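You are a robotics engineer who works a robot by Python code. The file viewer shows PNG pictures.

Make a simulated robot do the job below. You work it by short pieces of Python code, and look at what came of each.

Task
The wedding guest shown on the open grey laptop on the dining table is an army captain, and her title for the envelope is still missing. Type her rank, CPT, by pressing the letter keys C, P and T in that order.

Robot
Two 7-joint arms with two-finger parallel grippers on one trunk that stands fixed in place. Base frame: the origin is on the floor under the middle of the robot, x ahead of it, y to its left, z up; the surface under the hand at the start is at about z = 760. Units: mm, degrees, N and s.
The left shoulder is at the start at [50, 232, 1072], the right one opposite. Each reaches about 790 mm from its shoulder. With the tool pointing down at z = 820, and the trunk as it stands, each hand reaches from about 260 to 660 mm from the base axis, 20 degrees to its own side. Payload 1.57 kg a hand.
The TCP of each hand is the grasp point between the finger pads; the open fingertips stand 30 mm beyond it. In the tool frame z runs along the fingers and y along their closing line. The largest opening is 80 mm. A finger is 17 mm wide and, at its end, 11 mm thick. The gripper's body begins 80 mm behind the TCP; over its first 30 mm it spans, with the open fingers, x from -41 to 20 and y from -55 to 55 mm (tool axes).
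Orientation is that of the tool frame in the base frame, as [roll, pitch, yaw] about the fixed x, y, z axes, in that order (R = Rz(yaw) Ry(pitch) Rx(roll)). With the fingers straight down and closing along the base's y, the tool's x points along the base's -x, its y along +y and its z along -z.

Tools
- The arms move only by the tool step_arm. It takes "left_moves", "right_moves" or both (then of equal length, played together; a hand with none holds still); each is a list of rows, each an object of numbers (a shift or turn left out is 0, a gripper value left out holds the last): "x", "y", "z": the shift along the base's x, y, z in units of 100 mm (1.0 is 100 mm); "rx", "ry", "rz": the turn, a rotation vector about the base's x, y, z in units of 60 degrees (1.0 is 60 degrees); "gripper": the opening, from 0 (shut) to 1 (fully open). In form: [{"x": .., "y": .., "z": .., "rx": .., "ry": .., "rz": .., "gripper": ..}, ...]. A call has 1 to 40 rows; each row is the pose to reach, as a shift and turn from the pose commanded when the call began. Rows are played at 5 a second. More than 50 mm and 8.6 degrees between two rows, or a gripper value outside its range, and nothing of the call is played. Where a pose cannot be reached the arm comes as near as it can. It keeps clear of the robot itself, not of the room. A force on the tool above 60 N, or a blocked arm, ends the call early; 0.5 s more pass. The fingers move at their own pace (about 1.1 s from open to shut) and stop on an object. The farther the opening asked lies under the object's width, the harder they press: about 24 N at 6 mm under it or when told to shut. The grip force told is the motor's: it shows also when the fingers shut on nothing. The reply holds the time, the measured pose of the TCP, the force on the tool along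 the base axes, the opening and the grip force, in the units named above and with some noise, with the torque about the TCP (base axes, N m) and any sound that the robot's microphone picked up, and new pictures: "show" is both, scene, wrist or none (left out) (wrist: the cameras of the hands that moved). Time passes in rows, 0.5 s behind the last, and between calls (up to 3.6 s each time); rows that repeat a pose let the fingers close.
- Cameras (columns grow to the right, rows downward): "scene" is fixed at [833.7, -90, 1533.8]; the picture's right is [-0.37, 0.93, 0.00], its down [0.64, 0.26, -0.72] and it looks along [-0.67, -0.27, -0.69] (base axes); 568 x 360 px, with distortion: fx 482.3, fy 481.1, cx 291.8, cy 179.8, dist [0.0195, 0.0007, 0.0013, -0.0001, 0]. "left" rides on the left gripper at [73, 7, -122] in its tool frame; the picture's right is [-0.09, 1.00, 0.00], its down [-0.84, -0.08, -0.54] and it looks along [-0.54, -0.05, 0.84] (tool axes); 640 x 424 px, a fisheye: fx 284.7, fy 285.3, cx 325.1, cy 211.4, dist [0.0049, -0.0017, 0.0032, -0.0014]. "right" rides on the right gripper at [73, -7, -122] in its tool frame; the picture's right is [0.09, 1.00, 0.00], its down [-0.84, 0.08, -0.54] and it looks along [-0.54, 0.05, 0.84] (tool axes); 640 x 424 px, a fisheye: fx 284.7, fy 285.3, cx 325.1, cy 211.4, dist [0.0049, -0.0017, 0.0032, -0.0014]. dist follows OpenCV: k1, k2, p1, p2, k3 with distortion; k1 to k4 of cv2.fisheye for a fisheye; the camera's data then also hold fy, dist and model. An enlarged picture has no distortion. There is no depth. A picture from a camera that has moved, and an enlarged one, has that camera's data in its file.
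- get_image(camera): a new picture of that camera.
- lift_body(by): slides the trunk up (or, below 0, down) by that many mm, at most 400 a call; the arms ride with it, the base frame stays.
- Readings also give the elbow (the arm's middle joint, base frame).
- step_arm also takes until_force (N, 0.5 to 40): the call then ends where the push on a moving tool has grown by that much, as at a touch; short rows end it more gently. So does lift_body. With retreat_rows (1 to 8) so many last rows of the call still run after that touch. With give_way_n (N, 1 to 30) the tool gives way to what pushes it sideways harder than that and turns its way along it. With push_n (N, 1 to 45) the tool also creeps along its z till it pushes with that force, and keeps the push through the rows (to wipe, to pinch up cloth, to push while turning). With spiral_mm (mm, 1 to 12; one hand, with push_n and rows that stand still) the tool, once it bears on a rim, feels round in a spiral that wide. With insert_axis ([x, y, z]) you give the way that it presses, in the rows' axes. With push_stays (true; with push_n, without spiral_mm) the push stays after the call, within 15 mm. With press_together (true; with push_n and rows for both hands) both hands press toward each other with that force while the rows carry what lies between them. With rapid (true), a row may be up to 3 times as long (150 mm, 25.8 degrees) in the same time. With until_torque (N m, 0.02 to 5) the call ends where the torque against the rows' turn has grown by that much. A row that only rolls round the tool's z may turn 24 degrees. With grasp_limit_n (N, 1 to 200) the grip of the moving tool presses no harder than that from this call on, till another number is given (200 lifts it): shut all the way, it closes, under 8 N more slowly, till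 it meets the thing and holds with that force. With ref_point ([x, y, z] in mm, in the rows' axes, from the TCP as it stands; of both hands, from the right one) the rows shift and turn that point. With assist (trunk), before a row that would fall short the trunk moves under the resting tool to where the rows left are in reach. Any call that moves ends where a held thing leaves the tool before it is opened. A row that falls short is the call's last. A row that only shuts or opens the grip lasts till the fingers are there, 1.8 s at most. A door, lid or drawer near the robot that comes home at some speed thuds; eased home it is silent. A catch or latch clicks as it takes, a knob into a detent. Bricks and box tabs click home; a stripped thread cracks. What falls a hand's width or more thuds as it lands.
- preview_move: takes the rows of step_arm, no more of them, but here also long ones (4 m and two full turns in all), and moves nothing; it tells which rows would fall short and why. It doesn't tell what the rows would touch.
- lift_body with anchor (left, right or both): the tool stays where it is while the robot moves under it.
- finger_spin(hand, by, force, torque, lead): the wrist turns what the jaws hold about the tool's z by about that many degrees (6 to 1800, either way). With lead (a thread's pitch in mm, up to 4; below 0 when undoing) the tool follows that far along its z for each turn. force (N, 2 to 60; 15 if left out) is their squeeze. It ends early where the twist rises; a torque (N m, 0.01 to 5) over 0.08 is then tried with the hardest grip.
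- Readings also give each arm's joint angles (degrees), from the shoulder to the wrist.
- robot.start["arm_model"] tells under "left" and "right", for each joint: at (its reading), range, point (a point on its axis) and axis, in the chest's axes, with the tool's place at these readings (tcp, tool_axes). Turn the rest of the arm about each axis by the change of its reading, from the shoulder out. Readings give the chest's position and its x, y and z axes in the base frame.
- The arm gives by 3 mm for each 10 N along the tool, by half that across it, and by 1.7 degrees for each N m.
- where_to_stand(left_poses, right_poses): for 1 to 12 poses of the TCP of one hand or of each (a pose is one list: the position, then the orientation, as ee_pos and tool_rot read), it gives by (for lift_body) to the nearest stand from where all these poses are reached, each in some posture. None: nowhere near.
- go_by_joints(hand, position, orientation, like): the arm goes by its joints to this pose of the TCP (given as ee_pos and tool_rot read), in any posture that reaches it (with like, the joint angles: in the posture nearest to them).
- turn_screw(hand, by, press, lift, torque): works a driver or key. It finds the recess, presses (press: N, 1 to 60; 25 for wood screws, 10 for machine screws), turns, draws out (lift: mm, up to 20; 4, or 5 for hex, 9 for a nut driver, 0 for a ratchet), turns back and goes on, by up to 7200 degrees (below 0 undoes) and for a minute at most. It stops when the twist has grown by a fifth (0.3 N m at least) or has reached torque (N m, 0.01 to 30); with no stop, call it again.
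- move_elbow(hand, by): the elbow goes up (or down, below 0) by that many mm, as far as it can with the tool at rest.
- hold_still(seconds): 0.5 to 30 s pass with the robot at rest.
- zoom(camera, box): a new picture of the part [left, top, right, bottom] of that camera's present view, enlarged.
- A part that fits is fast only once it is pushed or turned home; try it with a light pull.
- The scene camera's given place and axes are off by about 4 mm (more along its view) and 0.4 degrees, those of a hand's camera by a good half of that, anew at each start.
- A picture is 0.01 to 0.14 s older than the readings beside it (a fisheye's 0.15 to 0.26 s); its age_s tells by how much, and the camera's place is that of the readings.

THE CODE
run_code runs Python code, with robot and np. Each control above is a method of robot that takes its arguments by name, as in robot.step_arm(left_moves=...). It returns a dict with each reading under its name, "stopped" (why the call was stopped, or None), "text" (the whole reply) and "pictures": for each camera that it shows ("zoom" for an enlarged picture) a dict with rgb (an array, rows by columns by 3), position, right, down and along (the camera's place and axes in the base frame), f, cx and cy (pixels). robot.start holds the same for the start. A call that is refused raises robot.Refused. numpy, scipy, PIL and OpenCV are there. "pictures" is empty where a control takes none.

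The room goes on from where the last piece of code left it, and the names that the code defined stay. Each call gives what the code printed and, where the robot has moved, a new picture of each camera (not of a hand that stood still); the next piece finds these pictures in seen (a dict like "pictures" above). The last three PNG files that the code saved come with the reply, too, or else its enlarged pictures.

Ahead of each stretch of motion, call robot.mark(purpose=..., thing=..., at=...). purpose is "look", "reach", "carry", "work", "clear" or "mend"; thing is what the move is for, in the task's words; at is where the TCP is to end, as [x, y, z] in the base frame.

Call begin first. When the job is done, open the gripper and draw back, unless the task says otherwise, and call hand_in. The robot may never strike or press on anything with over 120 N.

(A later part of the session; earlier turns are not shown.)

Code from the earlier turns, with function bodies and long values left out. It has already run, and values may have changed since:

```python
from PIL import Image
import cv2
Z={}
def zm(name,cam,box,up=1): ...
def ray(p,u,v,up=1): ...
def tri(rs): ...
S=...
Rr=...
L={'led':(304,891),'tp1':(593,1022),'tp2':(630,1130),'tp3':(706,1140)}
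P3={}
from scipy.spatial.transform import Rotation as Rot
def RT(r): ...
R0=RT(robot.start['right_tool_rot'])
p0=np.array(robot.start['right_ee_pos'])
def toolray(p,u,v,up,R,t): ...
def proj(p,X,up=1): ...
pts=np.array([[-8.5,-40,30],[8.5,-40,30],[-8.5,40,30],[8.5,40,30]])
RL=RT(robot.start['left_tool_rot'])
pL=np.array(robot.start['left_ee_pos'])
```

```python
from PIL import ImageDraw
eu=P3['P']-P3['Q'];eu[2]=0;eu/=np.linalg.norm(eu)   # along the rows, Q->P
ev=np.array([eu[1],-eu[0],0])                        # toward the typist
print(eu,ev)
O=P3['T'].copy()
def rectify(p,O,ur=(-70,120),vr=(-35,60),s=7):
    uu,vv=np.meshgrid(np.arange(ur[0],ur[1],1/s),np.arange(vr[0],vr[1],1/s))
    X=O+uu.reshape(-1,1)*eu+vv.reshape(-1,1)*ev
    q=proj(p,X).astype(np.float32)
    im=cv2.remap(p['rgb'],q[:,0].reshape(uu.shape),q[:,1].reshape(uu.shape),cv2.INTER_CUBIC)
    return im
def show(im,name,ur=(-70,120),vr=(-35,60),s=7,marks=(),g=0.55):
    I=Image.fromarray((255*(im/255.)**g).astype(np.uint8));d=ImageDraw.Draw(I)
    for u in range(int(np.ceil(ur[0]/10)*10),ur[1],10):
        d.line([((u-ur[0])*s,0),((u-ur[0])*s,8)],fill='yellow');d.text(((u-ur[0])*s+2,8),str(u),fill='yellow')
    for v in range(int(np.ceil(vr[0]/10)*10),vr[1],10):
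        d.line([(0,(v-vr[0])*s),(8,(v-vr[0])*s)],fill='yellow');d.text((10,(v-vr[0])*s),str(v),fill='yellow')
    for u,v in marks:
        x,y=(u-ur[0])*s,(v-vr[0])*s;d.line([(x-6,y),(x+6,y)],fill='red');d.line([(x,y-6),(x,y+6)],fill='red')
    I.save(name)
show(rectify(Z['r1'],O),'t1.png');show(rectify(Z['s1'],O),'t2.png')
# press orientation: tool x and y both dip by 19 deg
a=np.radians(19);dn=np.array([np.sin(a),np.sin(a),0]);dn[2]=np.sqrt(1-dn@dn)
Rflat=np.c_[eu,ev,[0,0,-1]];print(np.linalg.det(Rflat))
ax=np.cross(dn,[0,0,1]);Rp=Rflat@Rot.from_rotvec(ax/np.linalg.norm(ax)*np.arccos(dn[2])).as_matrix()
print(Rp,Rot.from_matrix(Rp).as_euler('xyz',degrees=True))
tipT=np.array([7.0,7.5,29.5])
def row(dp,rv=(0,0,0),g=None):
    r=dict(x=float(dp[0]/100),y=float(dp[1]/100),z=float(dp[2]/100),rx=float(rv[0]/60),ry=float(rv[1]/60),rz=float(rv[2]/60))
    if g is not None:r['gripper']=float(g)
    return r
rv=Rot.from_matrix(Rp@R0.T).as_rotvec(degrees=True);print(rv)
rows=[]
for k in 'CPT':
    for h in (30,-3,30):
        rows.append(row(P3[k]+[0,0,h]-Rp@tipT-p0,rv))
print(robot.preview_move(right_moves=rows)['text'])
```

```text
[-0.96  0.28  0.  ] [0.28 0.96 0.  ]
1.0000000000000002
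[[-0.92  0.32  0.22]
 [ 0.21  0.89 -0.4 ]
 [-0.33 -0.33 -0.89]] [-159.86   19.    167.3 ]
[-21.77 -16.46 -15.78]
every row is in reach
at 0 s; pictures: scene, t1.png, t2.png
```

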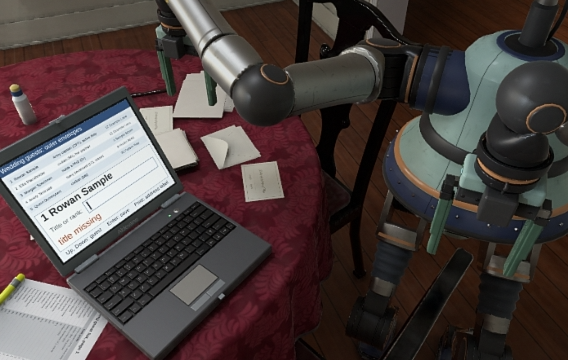

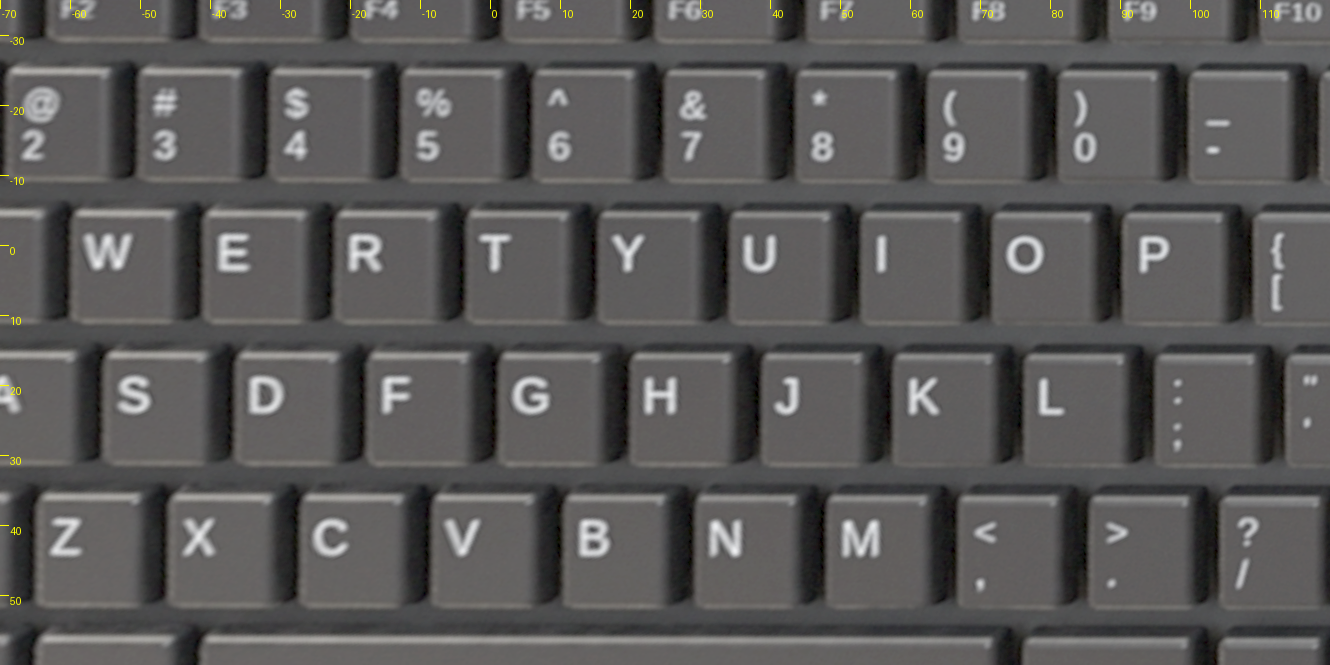

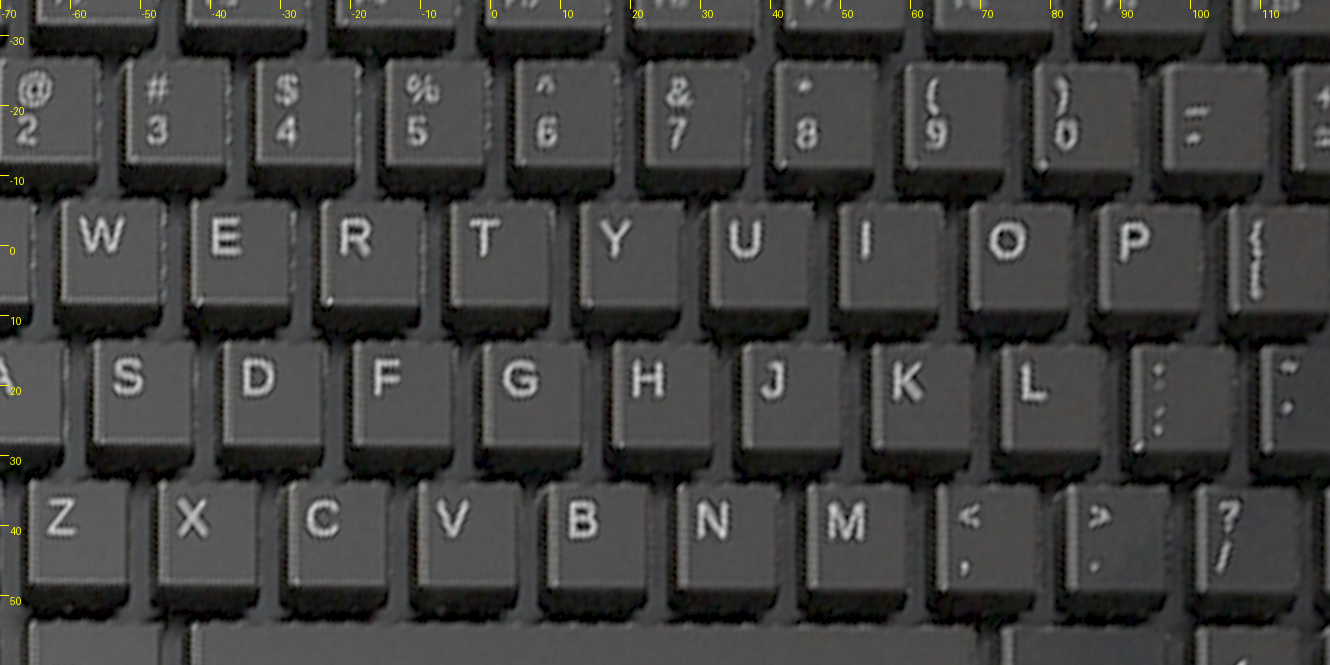

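```python
C0=np.array([451.5,-518,787.])
tgt=C0+[0,0,28]-Rp@tipT
N=14
rows=[]
for i in range(1,N+1):
    t=i/N;s=t*t*(3-2*t)
    d=(tgt-p0)*s; d[2]=(tgt-p0)[2]*(0.6*s+0.4*s*s)
    rows.append(row(d,rv*s,max(0,1-i/7)))
print(robot.preview_move(right_moves=rows)['text'])
robot.mark(purpose='reach',thing='letter key C',at=[float(x) for x in tgt])
r=robot.step_arm(right_moves=rows);print(r['text']);print(tgt)
cmd=tgt.copy()
```

```text
every row is in reach
t: 3.2
left_ee_pos: [411.4, -20.7, 1076.4]
left_tool_rot: [179.9, 0.0, -179.9]
left_ft_force: [-0.4, 0.6, 0.3]
left_wrist_torque: [-0.02, 0.02, 0.04]
left_width: 80.0
left_gripper_force: 0.1
left_joint angles: [113.1, 4.0, -78.9, 73.1, -70.7, 107.9, -105.5]
left_elbow: [320.4, 234.4, 1194.3]
right_ee_pos: [448.0, -515.1, 846.0]
right_tool_rot: [-159.8, 18.9, 167.5]
right_ft_force: [-1.0, -0.4, -0.3]
right_wrist_torque: [0.03, -0.01, 0.0]
right_width: 0.1
right_gripper_force: 18.8
right_joint angles: [82.7, -19.4, 89.0, 99.2, 106.4, 63.9, 113.9]
right_elbow: [334.0, -154.2, 1039.2]
right joints allow a turn about the tool's z of: [60.0, -330.0]
trunk travel left (down, up): [-241.0, 202.0]
chest position: [0.5, -0.7, 1073.1]
chest axes: [[1.0, 0.0, -0.0001], [0.0, 1.0, 0.0], [0.0001, 0.0, 1.0]]
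[ 449.03 -514.25  845.91]
at 3 s; pictures: scene, right
```

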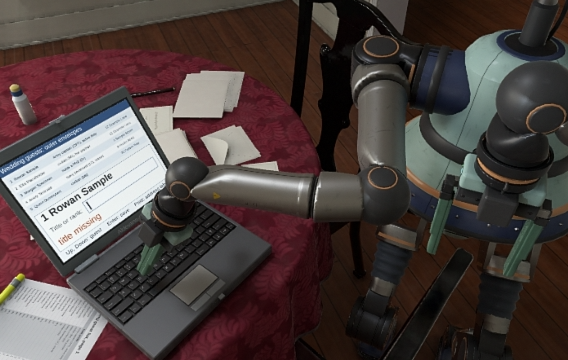

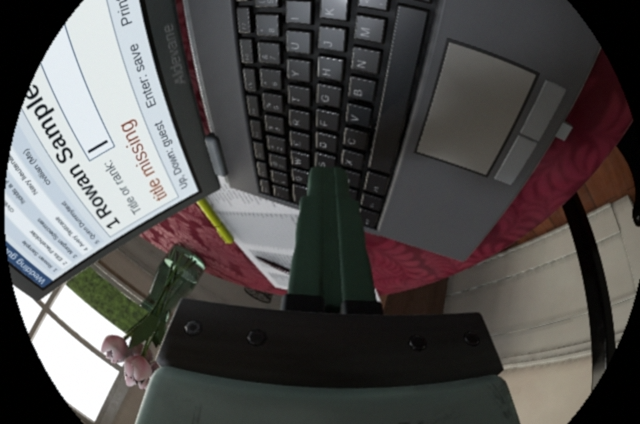

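```python
zm('h1','right',[255,10,415,200],2)
zm('h2','right',[290,120,380,210],2)
zm('s5','scene',[105,240,190,300],2)
q=robot.get_image(camera='right');print(q['text'])
```

```text
h1 755.3 284.9 670.0 (640, 640, 3)
h2 1934.9 248.2 649.5 (640, 640, 3)
s5 2869.7 1139.8 -357.5 (357, 568, 3)
taken
at 3 s; pictures: h1.png, h2.png, s5.png
```

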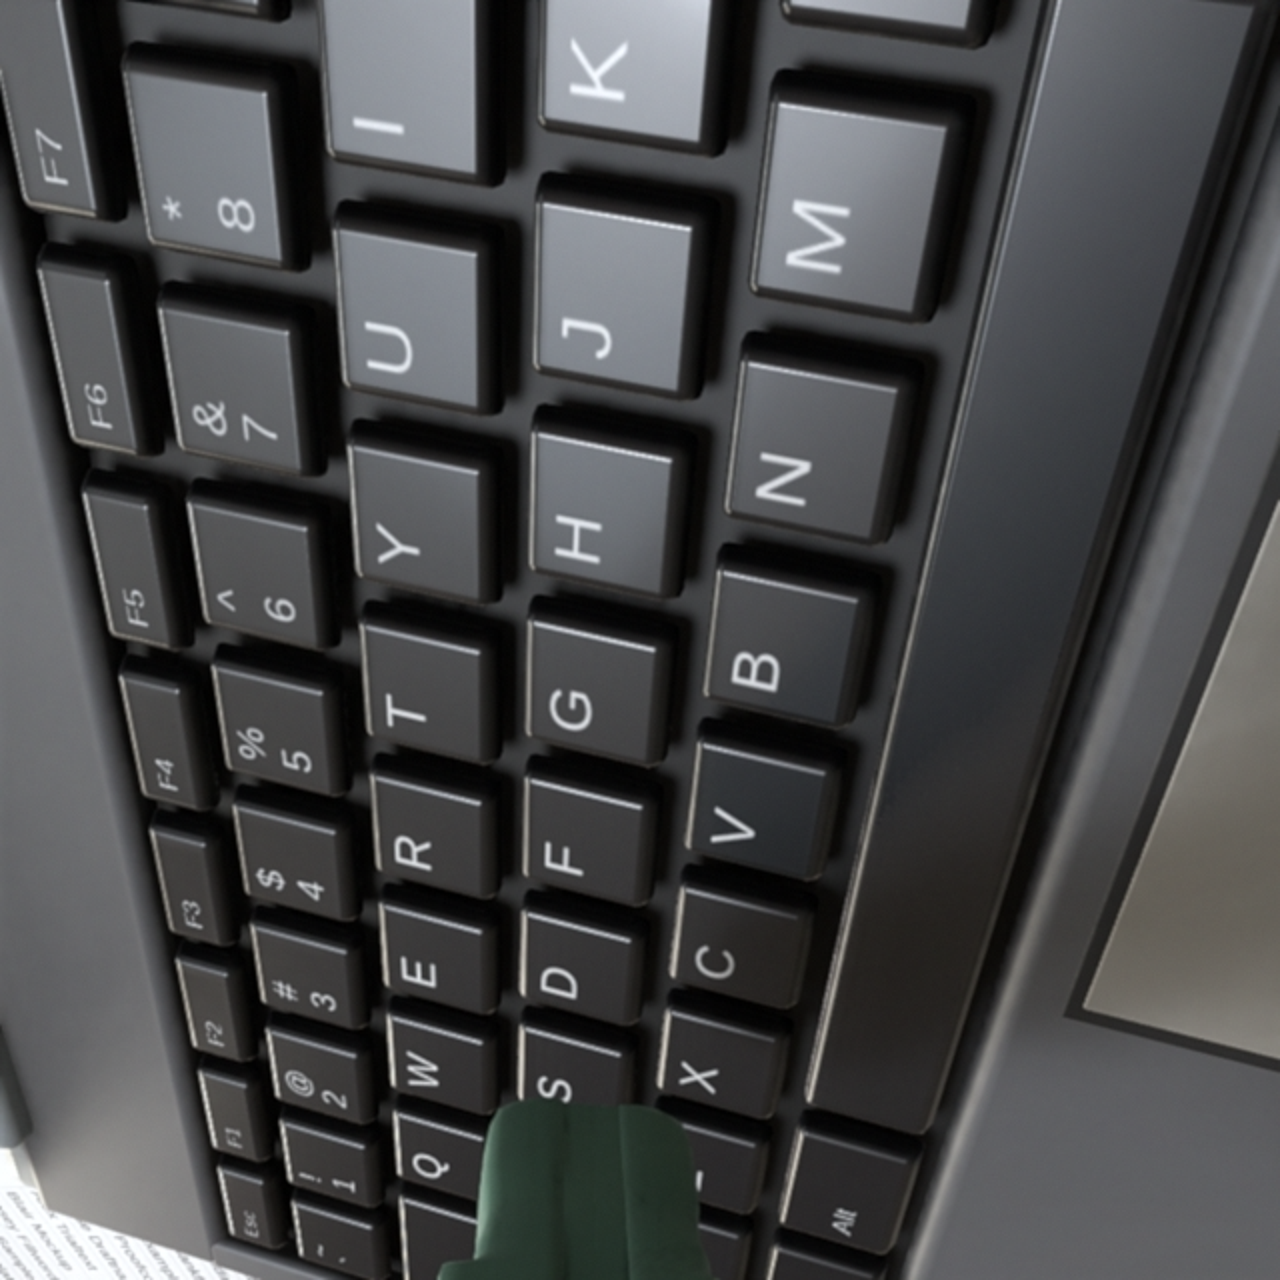

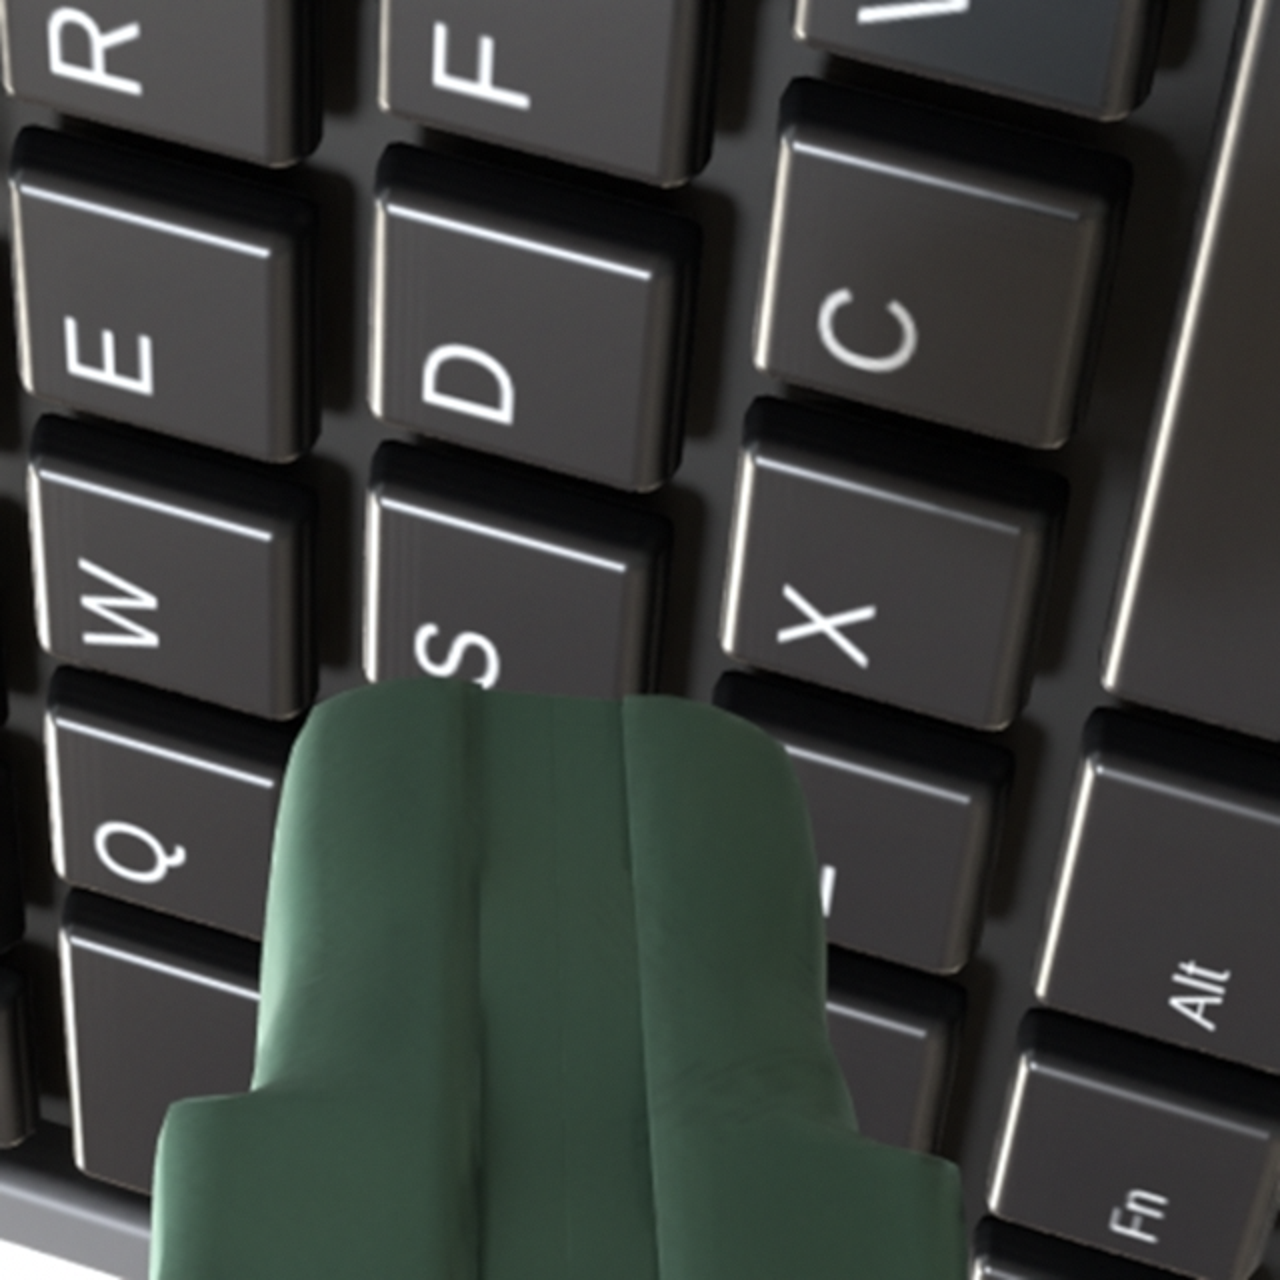

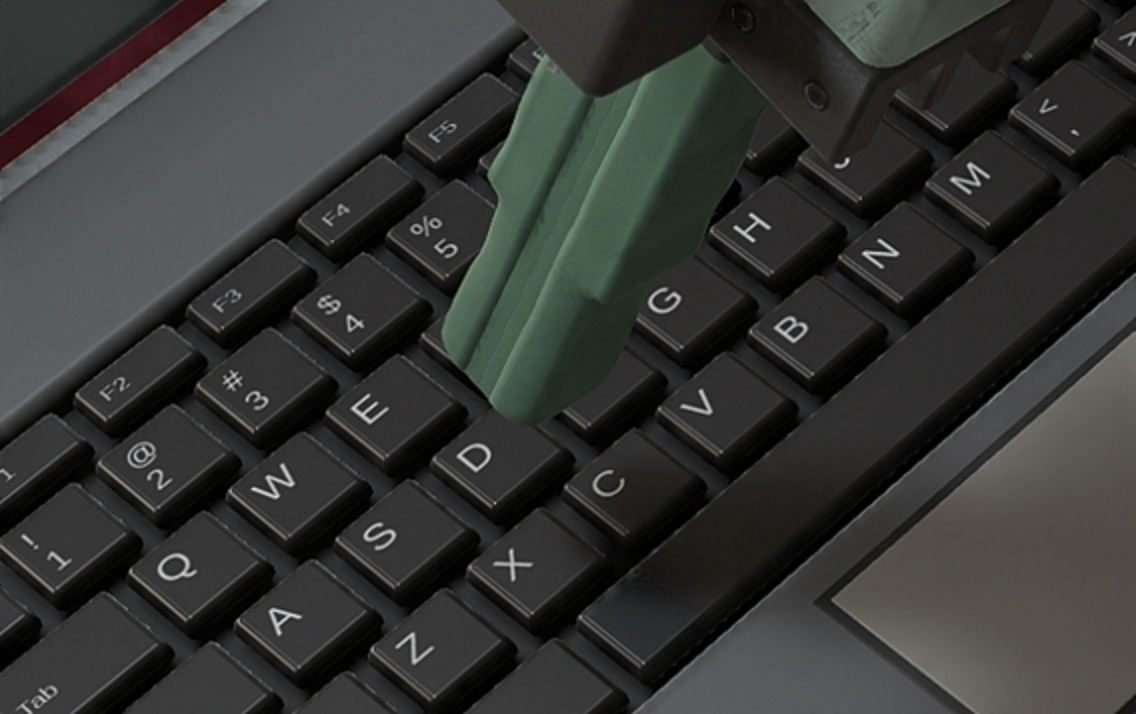

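```python
from scipy.optimize import least_squares
H={'Q':(429,1165),'W':(423,1070),'E':(418,972),'R':(413,853),'T':(406,711),'Y':(399,545),'U':(390,348),'I':(378,126),'X':(699,1077),'C':(715,962),'V':(734,827),'B':(756,671),'N':(784,479),'M':(818,236),'G':(571,710),'tp2':(1064,1017)}
S5={'Q':(176,568),'W':(275,483),'E':(369,410),'A':(283,620),'Z':(415,648),'X':(513,565),'C':(609,484),'V':(701,405),'B':(793,329),'N':(881,253),'M':(971,178),'G':(664,300),'tp2':(813,601)}
for k in H: print(k,*tri([ray(Z['h1'],*H[k],2),ray(Z['r1'],*Rr[k],2)]),*tri([ray(Z['h1'],*H[k],2),ray(Z['s1'],*S[k],2)]))
R1=RT(r['right_tool_rot']);p1=np.array(r['right_ee_pos'])
def camR(p): return np.c_[p['right'],p['down'],p['along']]
print('cam in tool',R1.T@(Z['h1']['position']-p1),R0.T@(Z['r1']['position']-p0))
print(Z['h1']['position'],Z['h2']['position'],seen['right']['position'])
def corr(p,c):
    Rc=camR(p);q=dict(p);q['position']=p['position']+Rc@c[:3]
    Rn=Rc@Rot.from_rotvec(np.radians(c[3:])).as_matrix();q['right'],q['down'],q['along']=Rn.T
    return q
keys=[k for k in S if len(k)==1]
def res(x):
    ch,cs,z0,fw,fz,e0=x[:6],x[6:12],x[12],x[13],x[14],x[15:21];K=x[21:].reshape(-1,2);o=[]
    cams={'r1':corr(corr(Z['r1'],ch),e0),'h1':corr(Z['h1'],ch),'s1':corr(Z['s1'],cs),'s5':corr(Z['s5'],cs)}
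    for i,k in enumerate(keys):
        X=np.r_[K[i],z0]
        for n,D in (('r1',Rr),('h1',H),('s1',S),('s5',S5)):
            if k in D:o+=list((proj(cams[n],X,2)[0]-D[k])/1.5)
    for n,uv,X in (('r3',(312,208),(fw,40,fz)),('r3',(240,492),(-fw,40,fz)),('r4',(860,194),(fw,-40,fz)),('r4',(873,492),(-fw,-40,fz))):
        o+=list((proj(corr(Z[n],ch),R0@np.array(X)+p0,2)[0]-uv)/6)
    for uv,X in (((353,547),(-fw,-40,fz)),((398,503),(fw,-40,fz)),((739,642),(-fw,40,fz))):
        o+=list((proj(corr(Z['s4'],cs),R0@np.array(X)+p0,2)[0]-uv)/4)
    o+=list((proj(corr(Z['h2'],ch),R1@np.array([fw,0,fz])+p1,2)[0]-(553,695))/6)
    o+=list((proj(corr(Z['s5'],cs),R1@np.array([-fw,0,fz])+p1,2)[0]-(478,386))/4)
    o+=list(ch[:3]/2.3)+list(ch[3:]/.25)+list(cs[:3]/[4,4,6])+list(cs[3:]/.4)+[(fw-8.2)/.3,(fz-29.7)/.7]+list(e0[:3]/.5)+list(e0[3:]/.08)
    return np.array(o)
x0=np.r_[np.zeros(12),786,8.2,29.7,np.zeros(6),np.array([P3[k][:2] for k in keys]).ravel()]
so=least_squares(res,x0);x=so.x;sd=np.sqrt(np.diag(np.linalg.inv(so.jac.T@so.jac)))
print(x[:21],sd[:23],2*so.cost,len(so.fun)-len(x));print(so.fun[-38:])
KP={k:np.r_[x[21+2*i:23+2*i],x[12]] for i,k in enumerate(keys)}
for k in 'QCPT':print(k,KP[k])
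ch=x[:6];cs=x[6:12]
eu=KP['P']-KP['W'];eu/=np.linalg.norm(eu);ev=np.array([eu[1],-eu[0],0]);print(eu)
O=KP['T'].copy();tp=p1+R1@tipT;print('tip',tp)
show(rectify(corr(Z['h1'],ch),O),'t1.png',marks=[((tp-O)@eu,(tp-O)@ev)],g=.8)
show(rectify(corr(corr(Z['r1'],ch),x[15:21]),O),'t2.png')
for uv in ((553,695),(630,697),(680,700),(720,710),(760,728),(790,755),(810,810),(480,685),(400,680),(350,690),(310,715),(285,780)):
    o,d=toolray(corr(Z['h2'],ch),*uv,2,R1,p1);X=o+d*(8-o[0])/d[0];print(uv,X,(R1@X)[2])
```

```text
Q [ 491.56 -570.91  786.87] [0.14, 0.14] [ 494.4  -573.19  784.03] [0.03, 0.03]
W [ 473.57 -566.09  786.36] [0.22, 0.22] [ 475.98 -568.29  783.79] [0.08, 0.08]
E [ 456.26 -560.63  786.93] [0.5, 0.5] [ 458.8  -562.88  784.07] [0.15, 0.15]
R [ 438.95 -555.58  786.5 ] [0.61, 0.61] [ 441.   -557.63  784.04] [0.09, 0.09]
T [ 421.39 -550.71  786.02] [0.52, 0.52] [ 423.04 -552.8   783.55] [0.05, 0.05]
Y [ 403.65 -545.44  785.59] [0.76, 0.76] [ 404.99 -547.47  783.65] [0.18, 0.18]
U [ 386.08 -540.19  785.51] [0.84, 0.84] [ 387.33 -542.58  782.82] [0.1, 0.1]
I [ 369.61 -535.34  785.52] [1.02, 1.02] [ 370.59 -537.54  783.1 ] [0.01, 0.01]
X [ 471.25 -523.4   787.68] [0.31, 0.31] [ 474.75 -525.62  783.98] [0.29, 0.29]
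C [ 453.62 -518.24  787.46] [0.49, 0.49] [ 456.79 -520.4   783.79] [0.25, 0.25]
V [ 436.32 -513.26  786.72] [0.59, 0.59] [ 438.84 -515.28  783.53] [0.33, 0.33]
B [ 418.76 -507.9   786.97] [0.82, 0.82] [ 421.11 -509.9   783.46] [0.11, 0.11]
N [ 401.31 -502.71  786.42] [0.92, 0.92] [ 403.19 -504.79  783.21] [0.31, 0.31]
M [ 383.21 -497.36  785.97] [1.12, 1.12] [ 384.71 -499.5   782.94] [0.35, 0.35]
G [ 421.9  -529.64  786.53] [0.79, 0.79] [ 424.03 -531.9   783.69] [0.19, 0.19]
tp2 [ 458.1  -477.32  790.33] [0.49, 0.49] [ 463.13 -478.75  784.36] [0.26, 0.26]
cam in tool [  71.04   -5.31 -123.07] [  72.49   -5.72 -121.21]
[ 353.4 -455.7  934. ] [ 353.4 -455.7  934. ] [ 353.4 -455.7  934. ]
[ -2.56  -2.01  -2.23   0.15  -0.18  -0.     2.53  -3.91  -4.26   0.06
  -0.     0.14 784.94   7.88  29.74   0.04   0.35   0.25  -0.01   0.01
   0.03] [0.37 0.49 0.63 0.11 0.11 0.11 2.82 2.88 1.61 0.16 0.17 0.09 0.7  0.13
 0.63 0.45 0.43 0.47 0.07 0.06 0.07 0.41 0.45] 110.58801172105451 109
[-2.4   2.08 -1.8   0.36  2.95  2.62  2.51  1.25  1.01 -0.67  0.92 -0.62
 -1.39 -1.2  -0.69 -5.19  1.81 -2.32 -1.11 -0.87 -0.97  0.61 -0.71 -0.01
  0.63 -0.98 -0.71  0.15 -0.01  0.34 -1.06  0.05  0.08  0.71  0.51 -0.14
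  0.12  0.4 ]
Q [ 490.17 -575.33  784.94]
C [ 452.4  -522.09  784.94]
P [ 329.12 -528.27  784.94]
T [ 418.66 -554.54  784.94]
[-0.96  0.28  0.  ]
tip [ 450.43 -518.86  815.09]
(553, 695) [ 8.    0.1  26.23] -25.91532643098426
(630, 697) [ 8.    3.36 26.7 ] -27.3989702217665
(680, 700) [ 8.    5.48 26.84] -28.208917606745104
(720, 710) [ 8.    7.14 26.16] -28.14862295472016
(760, 728) [ 8.    8.75 24.67] -27.35022985988098
(790, 755) [ 8.    9.85 22.22] -25.537775323746395
(810, 810) [ 8.   10.34 17.09] -21.14303540056082
(480, 685) [ 8.   -2.97 26.62] -25.25565195733444
(400, 680) [ 8.   -6.33 26.43] -23.989771425419807
(350, 690) [ 8.   -8.37 24.97] -22.027900263199115
(310, 715) [ 8.   -9.92 22.14] -19.009113916892122
(285, 780) [  8.   -10.64  15.77] -13.12106920892422
at 3 s; pictures: t1.png, t2.png
```

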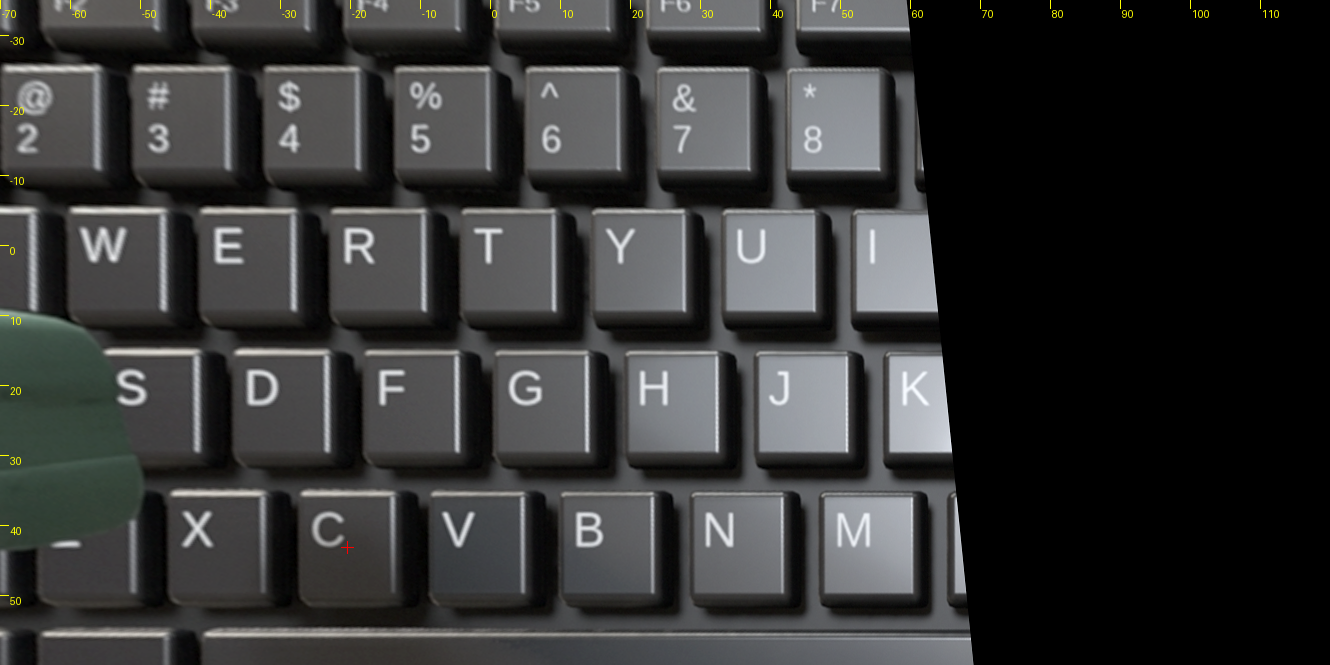

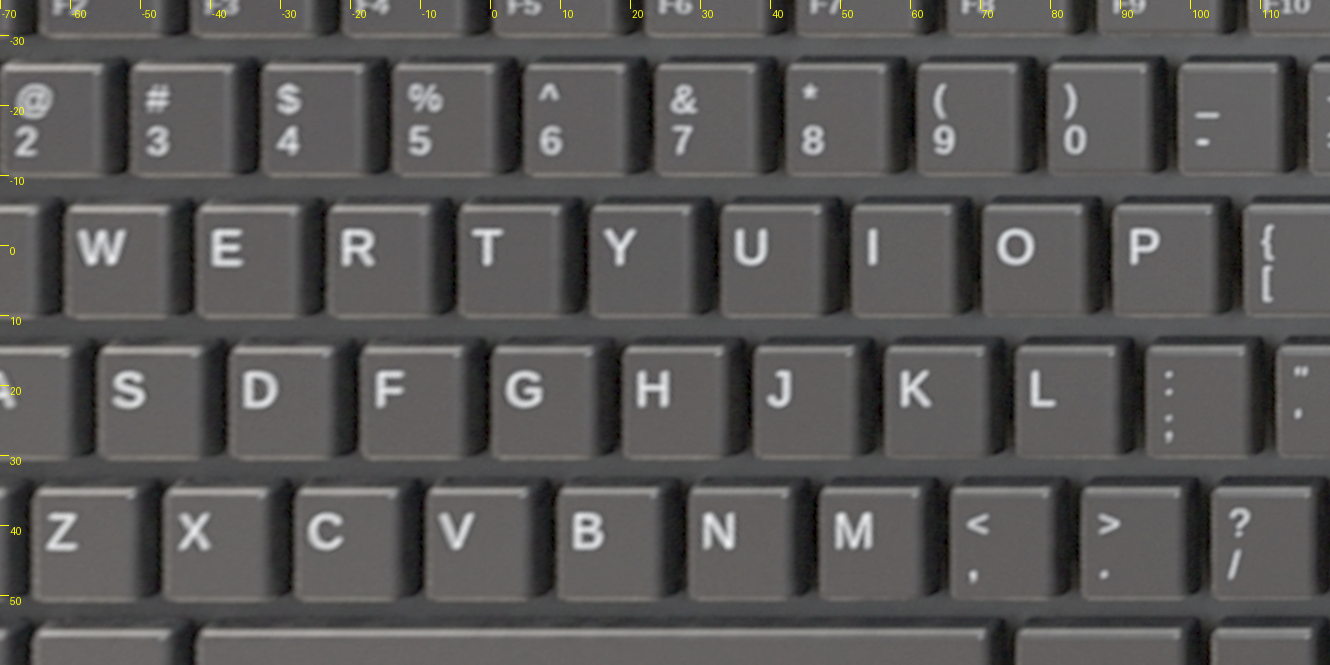

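```python
print(q.keys())
Rct=R0.T@camR(Z['r1']);pct=R0.T@(Z['r1']['position']-p0)
def toolpose(p):
    R=camR(p)@Rct.T;U,_,V=np.linalg.svd(R);R=U@V
    return R,p['position']-R@pct
R1,p1=toolpose(Z['h1']);print(p1,Rot.from_matrix(R1).as_euler('xyz',degrees=True))
print(RL.T@(Z['l1']['position']-pL))
so=least_squares(res,x0);x=so.x
print(x[:21],2*so.cost,len(so.fun)-len(x));print(so.fun[-38:])
KP={k:np.r_[x[21+2*i:23+2*i],x[12]] for i,k in enumerate(keys)}
for k in 'QCPT':print(k,KP[k])
ch=x[:6];cs=x[6:12]
O=KP['T'].copy();tp=p1+R1@tipT;print('tip',tp,(tp-KP['C'])@eu,(tp-KP['C'])@ev)
show(rectify(corr(Z['h1'],ch),O),'t1.png',marks=[((tp-O)@eu,(tp-O)@ev)],g=.8)
for uv in ((553,695),(630,697),(680,700),(720,710),(760,728),(790,755),(810,810),(480,685),(400,680),(350,690),(310,715),(285,780)):
    o,d=toolray(corr(Z['h2'],ch),*uv,2,R1,p1);X=o+d*(8-o[0])/d[0];W=p1+R1@X-KP['C'];print(uv,X,np.array([W@eu,W@ev,W[2]]))
```

```text
dict_keys(['stopped', 'text', 'taken', 'pictures'])
[ 449.05 -514.31  848.01] [-159.73   18.89  167.56]
[  72.49    6.74 -120.79]
[ -2.44  -1.62  -2.02   0.14  -0.2    0.02   2.17  -4.    -4.91   0.04
   0.02   0.15 785.11   8.22  29.75   0.09   0.35   0.23  -0.01   0.02
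   0.04] 66.99392151540795 109
[-2.15 -0.54 -2.03 -0.17  2.56 -0.04  2.25  0.79  0.9  -0.52  1.27 -0.93
 -1.5  -1.06  0.09  0.17  1.21 -2.67 -1.06 -0.7  -0.88  0.57 -0.81  0.06
  0.54 -1.   -0.82  0.1   0.04  0.39  0.06  0.07  0.18  0.69  0.47 -0.13
  0.19  0.46]
Q [ 490.61 -575.35  785.11]
C [ 452.86 -522.08  785.11]
P [ 329.57 -528.2   785.11]
T [ 419.1  -554.51  785.11]
tip [ 451.47 -518.1   817.1 ] 2.4565733106320855 3.424252754309579
(553, 695) [ 8.   -0.02 30.34] [ 3.47 -4.01 33.39]
(630, 697) [ 8.    3.29 30.8 ] [ 3.17 -1.04 31.89]
(680, 700) [ 8.    5.44 30.93] [ 3.03  0.95 31.08]
(720, 710) [ 8.    7.13 30.23] [ 3.18  2.77 31.14]
(760, 728) [ 8.    8.76 28.72] [ 3.6   4.8  31.96]
(790, 755) [ 8.    9.88 26.23] [ 4.36  6.66 33.8 ]
(810, 810) [ 8.   10.36 21.02] [ 6.04  8.81 38.26]
(480, 685) [ 8.   -3.13 30.74] [ 3.49 -7.08 34.05]
(400, 680) [ 8.   -6.54 30.56] [  3.7  -10.24  35.33]
(350, 690) [ 8.   -8.63 29.09] [  4.28 -11.73  37.32]
(310, 715) [  8.   -10.2   26.22] [  5.29 -12.28  40.38]
(285, 780) [  8.   -10.93  19.76] [  7.44 -10.88  46.35]
at 3 s; pictures: t1.png
```

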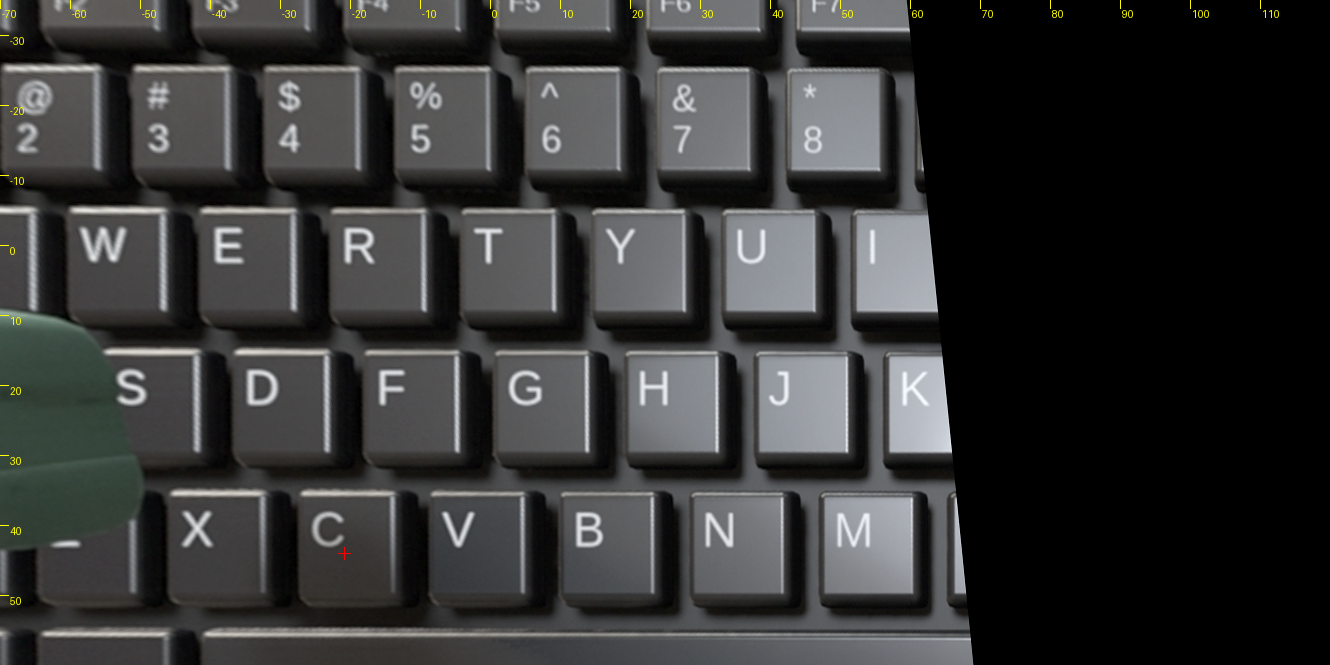

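```python
lowT=np.array([8,6.3,30.6])
def aim(k): return KP[k]+4.5*eu+3.0*ev
low=p1+R1@lowT;d=aim('C')-low;print(d)
zs=[-5,-10,-15,-20,-24,-27,-29,-31,-33,-35,-37,-39]
rows=[row([d[0]*min(1,(i+1)/3),d[1]*min(1,(i+1)/3),z]) for i,z in enumerate(zs)]+[row([d[0],d[1],3])]
robot.mark(purpose='work',thing='letter key C',at=[float(v) for v in p1+d+[0,0,-2]])
r=robot.step_arm(right_moves=rows,until_force=3,retreat_rows=1);print(r['text'])
zm('s6','scene',[0,100,200,290],2)
```

```text
[ -1.03   1.48 -31.09]
t: 6.3
left_ee_pos: [411.5, -20.9, 1076.4]
left_tool_rot: [179.9, 0.0, -179.9]
left_ft_force: [-0.7, -0.5, 0.6]
left_wrist_torque: [0.06, 0.05, -0.01]
left_width: 80.0
left_gripper_force: 0.0
left_joint angles: [113.1, 4.0, -78.9, 73.0, -70.7, 107.9, -105.5]
left_elbow: [320.4, 234.4, 1194.3]
right_ee_pos: [448.0, -511.9, 858.8]
right_tool_rot: [-159.9, 18.9, 167.6]
right_ft_force: [-0.5, 0.3, 0.0]
right_wrist_torque: [0.0, 0.01, 0.02]
right_width: 0.1
right_gripper_force: 19.3
right_joint angles: [83.8, -20.1, 88.1, 100.3, 105.3, 65.1, 113.7]
right_elbow: [332.2, -151.8, 1041.3]
right joints allow a turn about the tool's z of: [60.0, -330.0]
a touch in row 10; it went on from row 13
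trunk travel left (down, up): [-241.0, 201.0]
chest position: [0.6, -0.9, 1073.0]
chest axes: [[1.0, 0.0, -0.0002], [0.0, 1.0, 0.0002], [0.0002, -0.0002, 1.0]]
heard: click
s6 906.5 545.2 150.2 (357, 568, 3)
at 6 s; pictures: scene, right, s6.png
```

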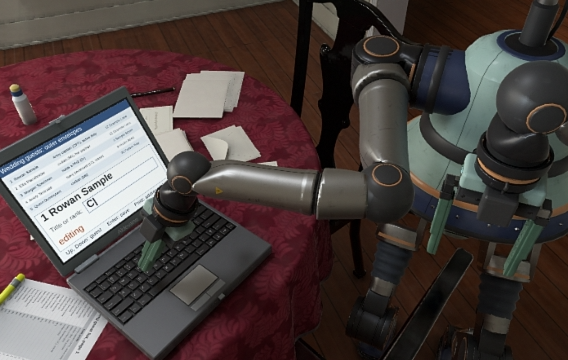

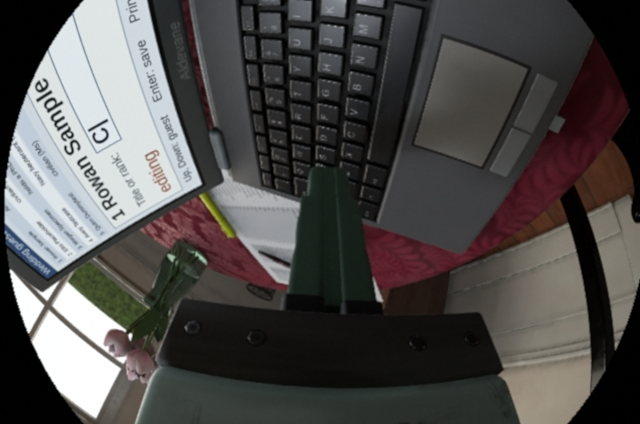

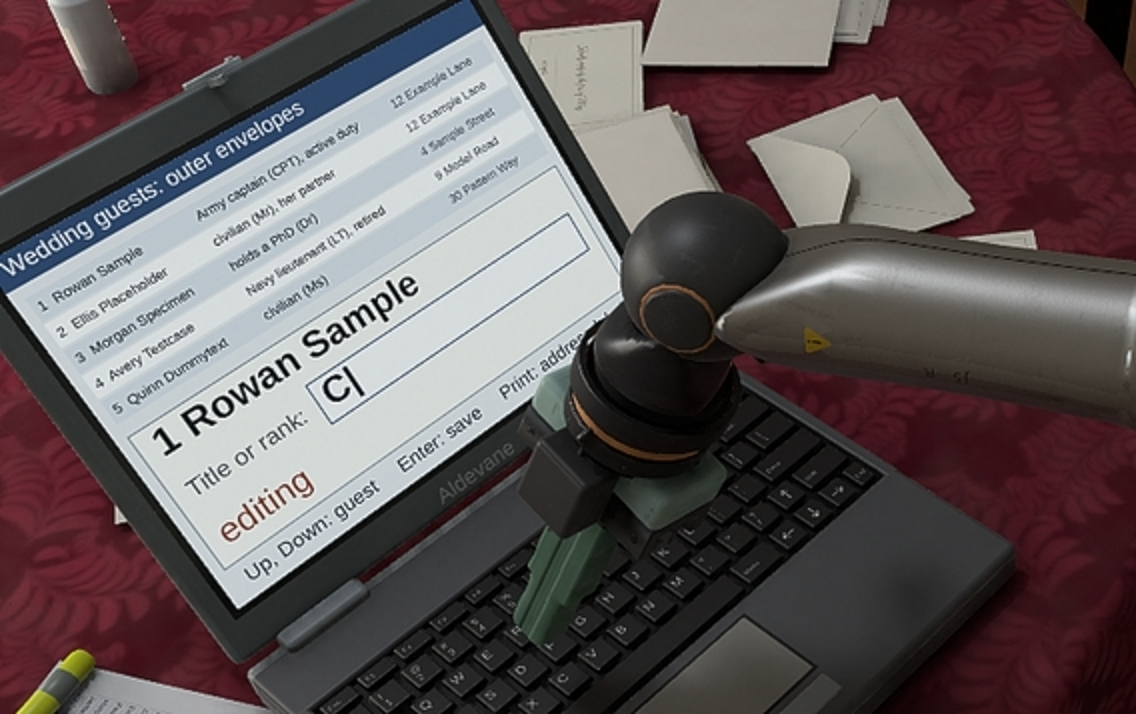

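```python
def lowpt():
    R,p=toolpose(robot.get_image(camera='right')['pictures']['right']);return p+R@lowT,p
def hover(k,h=16,N=6):
    low,p=lowpt();d=aim(k)+[0,0,h]-low;print('shift',d)
    rows=[]
    for i in range(1,N+1):
        t=i/N;s=t*t*(3-2*t);rows.append(row([d[0]*s,d[1]*s,d[2]*s*s]))
    pv=robot.preview_move(right_moves=rows)['text'];print(pv)
    assert 'every row' in pv
    robot.mark(purpose='reach',thing='letter key '+k,at=[float(v) for v in p+d])
    r=robot.step_arm(right_moves=rows);print('\n'.join(l for l in r['text'].split('\n') if not l.startswith('left')))
hover('P')
```

```text
shift [-122.     -7.76  -25.73]
every row is in reach
t: 7.8
right_ee_pos: [326.9, -520.6, 832.1]
right_tool_rot: [-159.8, 19.0, 167.6]
right_ft_force: [-0.4, -0.7, 0.8]
right_wrist_torque: [0.01, 0.01, 0.0]
right_width: 0.1
right_gripper_force: 18.5
right_joint angles: [80.3, -19.1, 93.1, 123.0, 120.7, 70.2, 88.1]
right_elbow: [333.7, -157.3, 1023.9]
right joints allow a turn about the tool's z of: [170.0, -180.0]
trunk travel left (down, up): [-241.0, 201.0]
chest position: [0.4, -0.7, 1073.1]
chest axes: [[1.0, 0.0, 0.0], [0.0, 1.0, 0.0], [0.0, 0.0, 1.0]]
at 8 s; pictures: scene, right
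```

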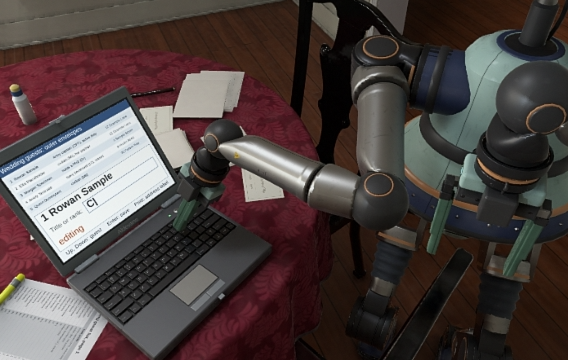

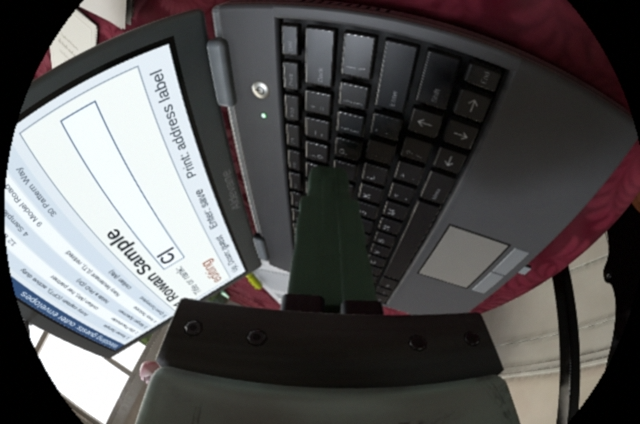

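```python
def check(k):
    p=zm('h3','right',[290,105,390,205],1);R,t=toolpose(p);low=t+R@lowT
    print(low,aim(k)-low)
    I=Image.fromarray((255*(p['rgb']/255.)**.6).astype(np.uint8));dr=ImageDraw.Draw(I)
    for X,c in ((low,'yellow'),(np.r_[low[:2],KP[k][2]],'red'),(KP[k],'cyan')):
        u,v=proj(corr(p,ch),X)[0];dr.line([(u-7,v),(u+7,v)],fill=c,width=2);dr.line([(u,v-7),(u,v+7)],fill=c,width=2)
    I.save('h3.png')
check('P')
```

```text
h3 1701.2 223.2 677.7 (640, 640, 3)
[ 328.05 -525.72  801.53] [ -1.95   1.67 -16.42]
at 8 s; pictures: h3.png
```

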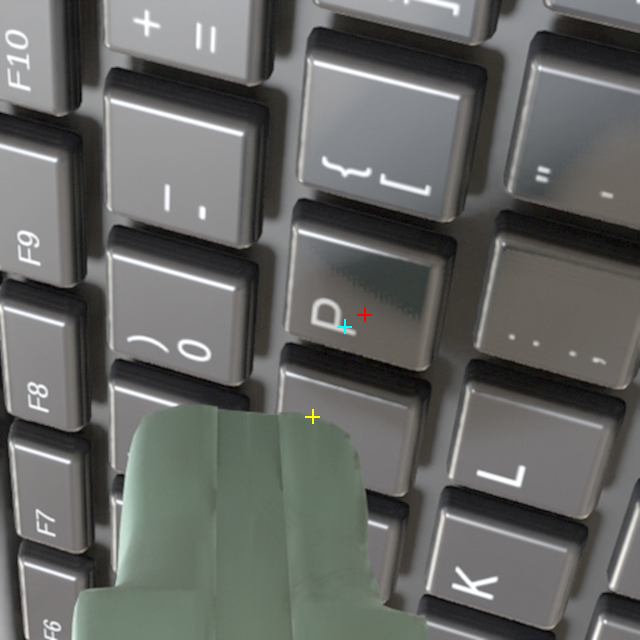

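```python
def press(k,dxy,extra=()):
    low,p=lowpt();h=low[2]-KP[k][2]
    zs=[-(h-4)/3,-(h-4)*2/3,-h+4,-h+2,-h,-h-2,-h-4,-h-6,-h-8]
    rows=[row([dxy[0]*min(1,(i+1)/2),dxy[1]*min(1,(i+1)/2),z]) for i,z in enumerate(zs)]+[row([dxy[0],dxy[1],6])]
    robot.mark(purpose='work',thing='letter key '+k,at=[float(v) for v in p+[dxy[0],dxy[1],-h-2]])
    r=robot.step_arm(right_moves=rows,until_force=3,retreat_rows=1);print('\n'.join(l for l in r['text'].split('\n') if not l.startswith('left')))
press('P',(-2.7,1.2))
zm('s6','scene',[0,100,200,290],2)
```

```text
t: 10.5
right_ee_pos: [323.7, -519.9, 845.9]
right_tool_rot: [-159.8, 18.9, 167.6]
right_ft_force: [-0.3, 0.5, -0.8]
right_wrist_torque: [-0.01, -0.01, -0.02]
right_width: 0.1
right_gripper_force: 18.9
right_joint angles: [81.8, -19.0, 91.5, 124.0, 118.4, 71.5, 87.7]
right_elbow: [333.3, -154.6, 1032.4]
right joints allow a turn about the tool's z of: [170.0, -300.0]
a touch in row 7; it went on from row 10
trunk travel left (down, up): [-241.0, 201.0]
chest position: [0.5, -0.8, 1073.0]
chest axes: [[1.0, 0.0, -0.0001], [0.0, 1.0, 0.0001], [0.0001, -0.0001, 1.0]]
heard: click
s6 906.5 545.2 150.2 (357, 568, 3)
at 10 s; pictures: scene, right, s6.png
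```

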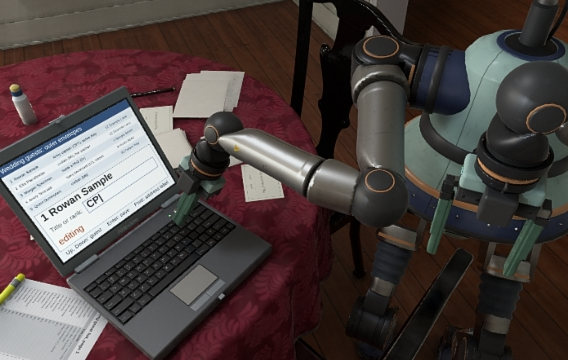

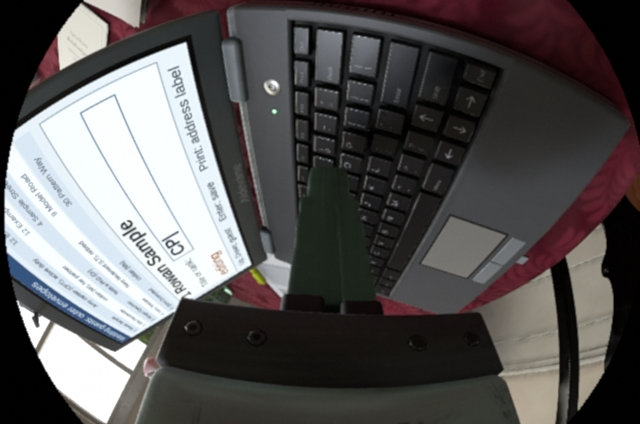

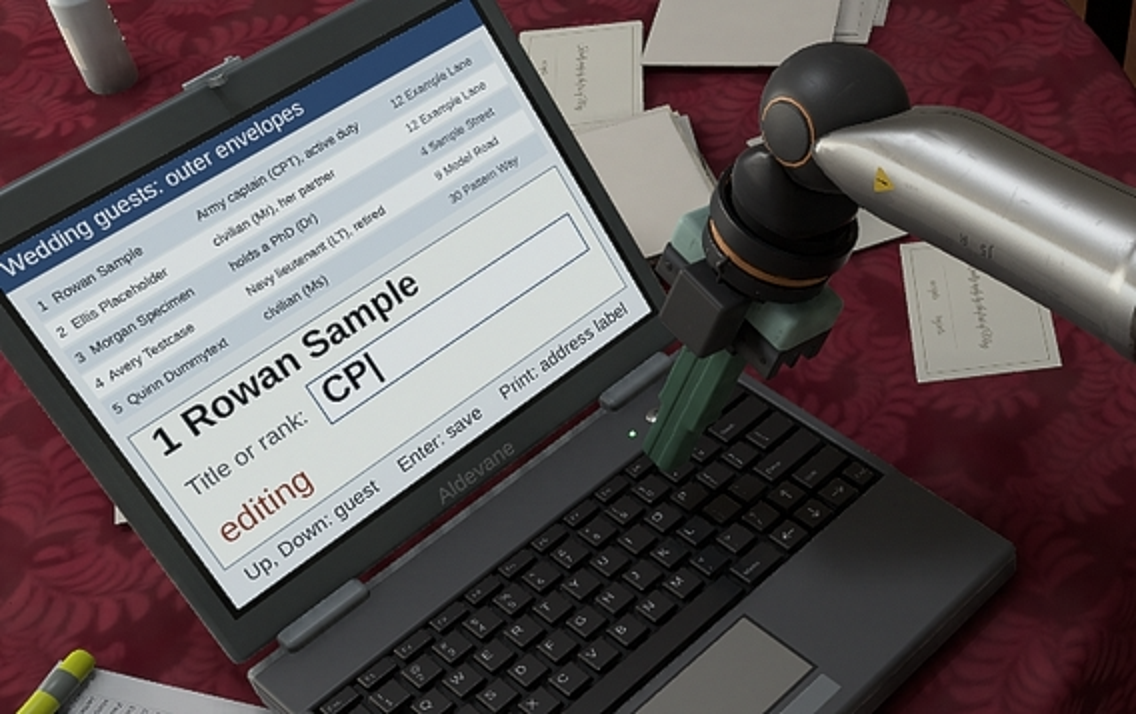

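```python
hover('T',N=5)
```

```text
shift [ 91.51 -24.39 -13.75]
every row is in reach
t: 11.9
right_ee_pos: [413.8, -544.7, 833.0]
right_tool_rot: [-159.8, 18.9, 167.6]
right_ft_force: [-0.2, -0.6, -0.4]
right_wrist_torque: [0.02, 0.0, 0.02]
right_width: 0.1
right_gripper_force: 19.2
right_joint angles: [81.2, -15.1, 90.9, 102.3, 112.0, 64.5, 105.3]
right_elbow: [336.0, -175.1, 1026.3]
right joints allow a turn about the tool's z of: [70.0, -320.0]
trunk travel left (down, up): [-241.0, 201.0]
chest position: [0.4, -0.7, 1073.1]
chest axes: [[1.0, 0.0, -0.0001], [0.0, 1.0, 0.0], [0.0001, 0.0, 1.0]]
at 12 s; pictures: scene, right
```

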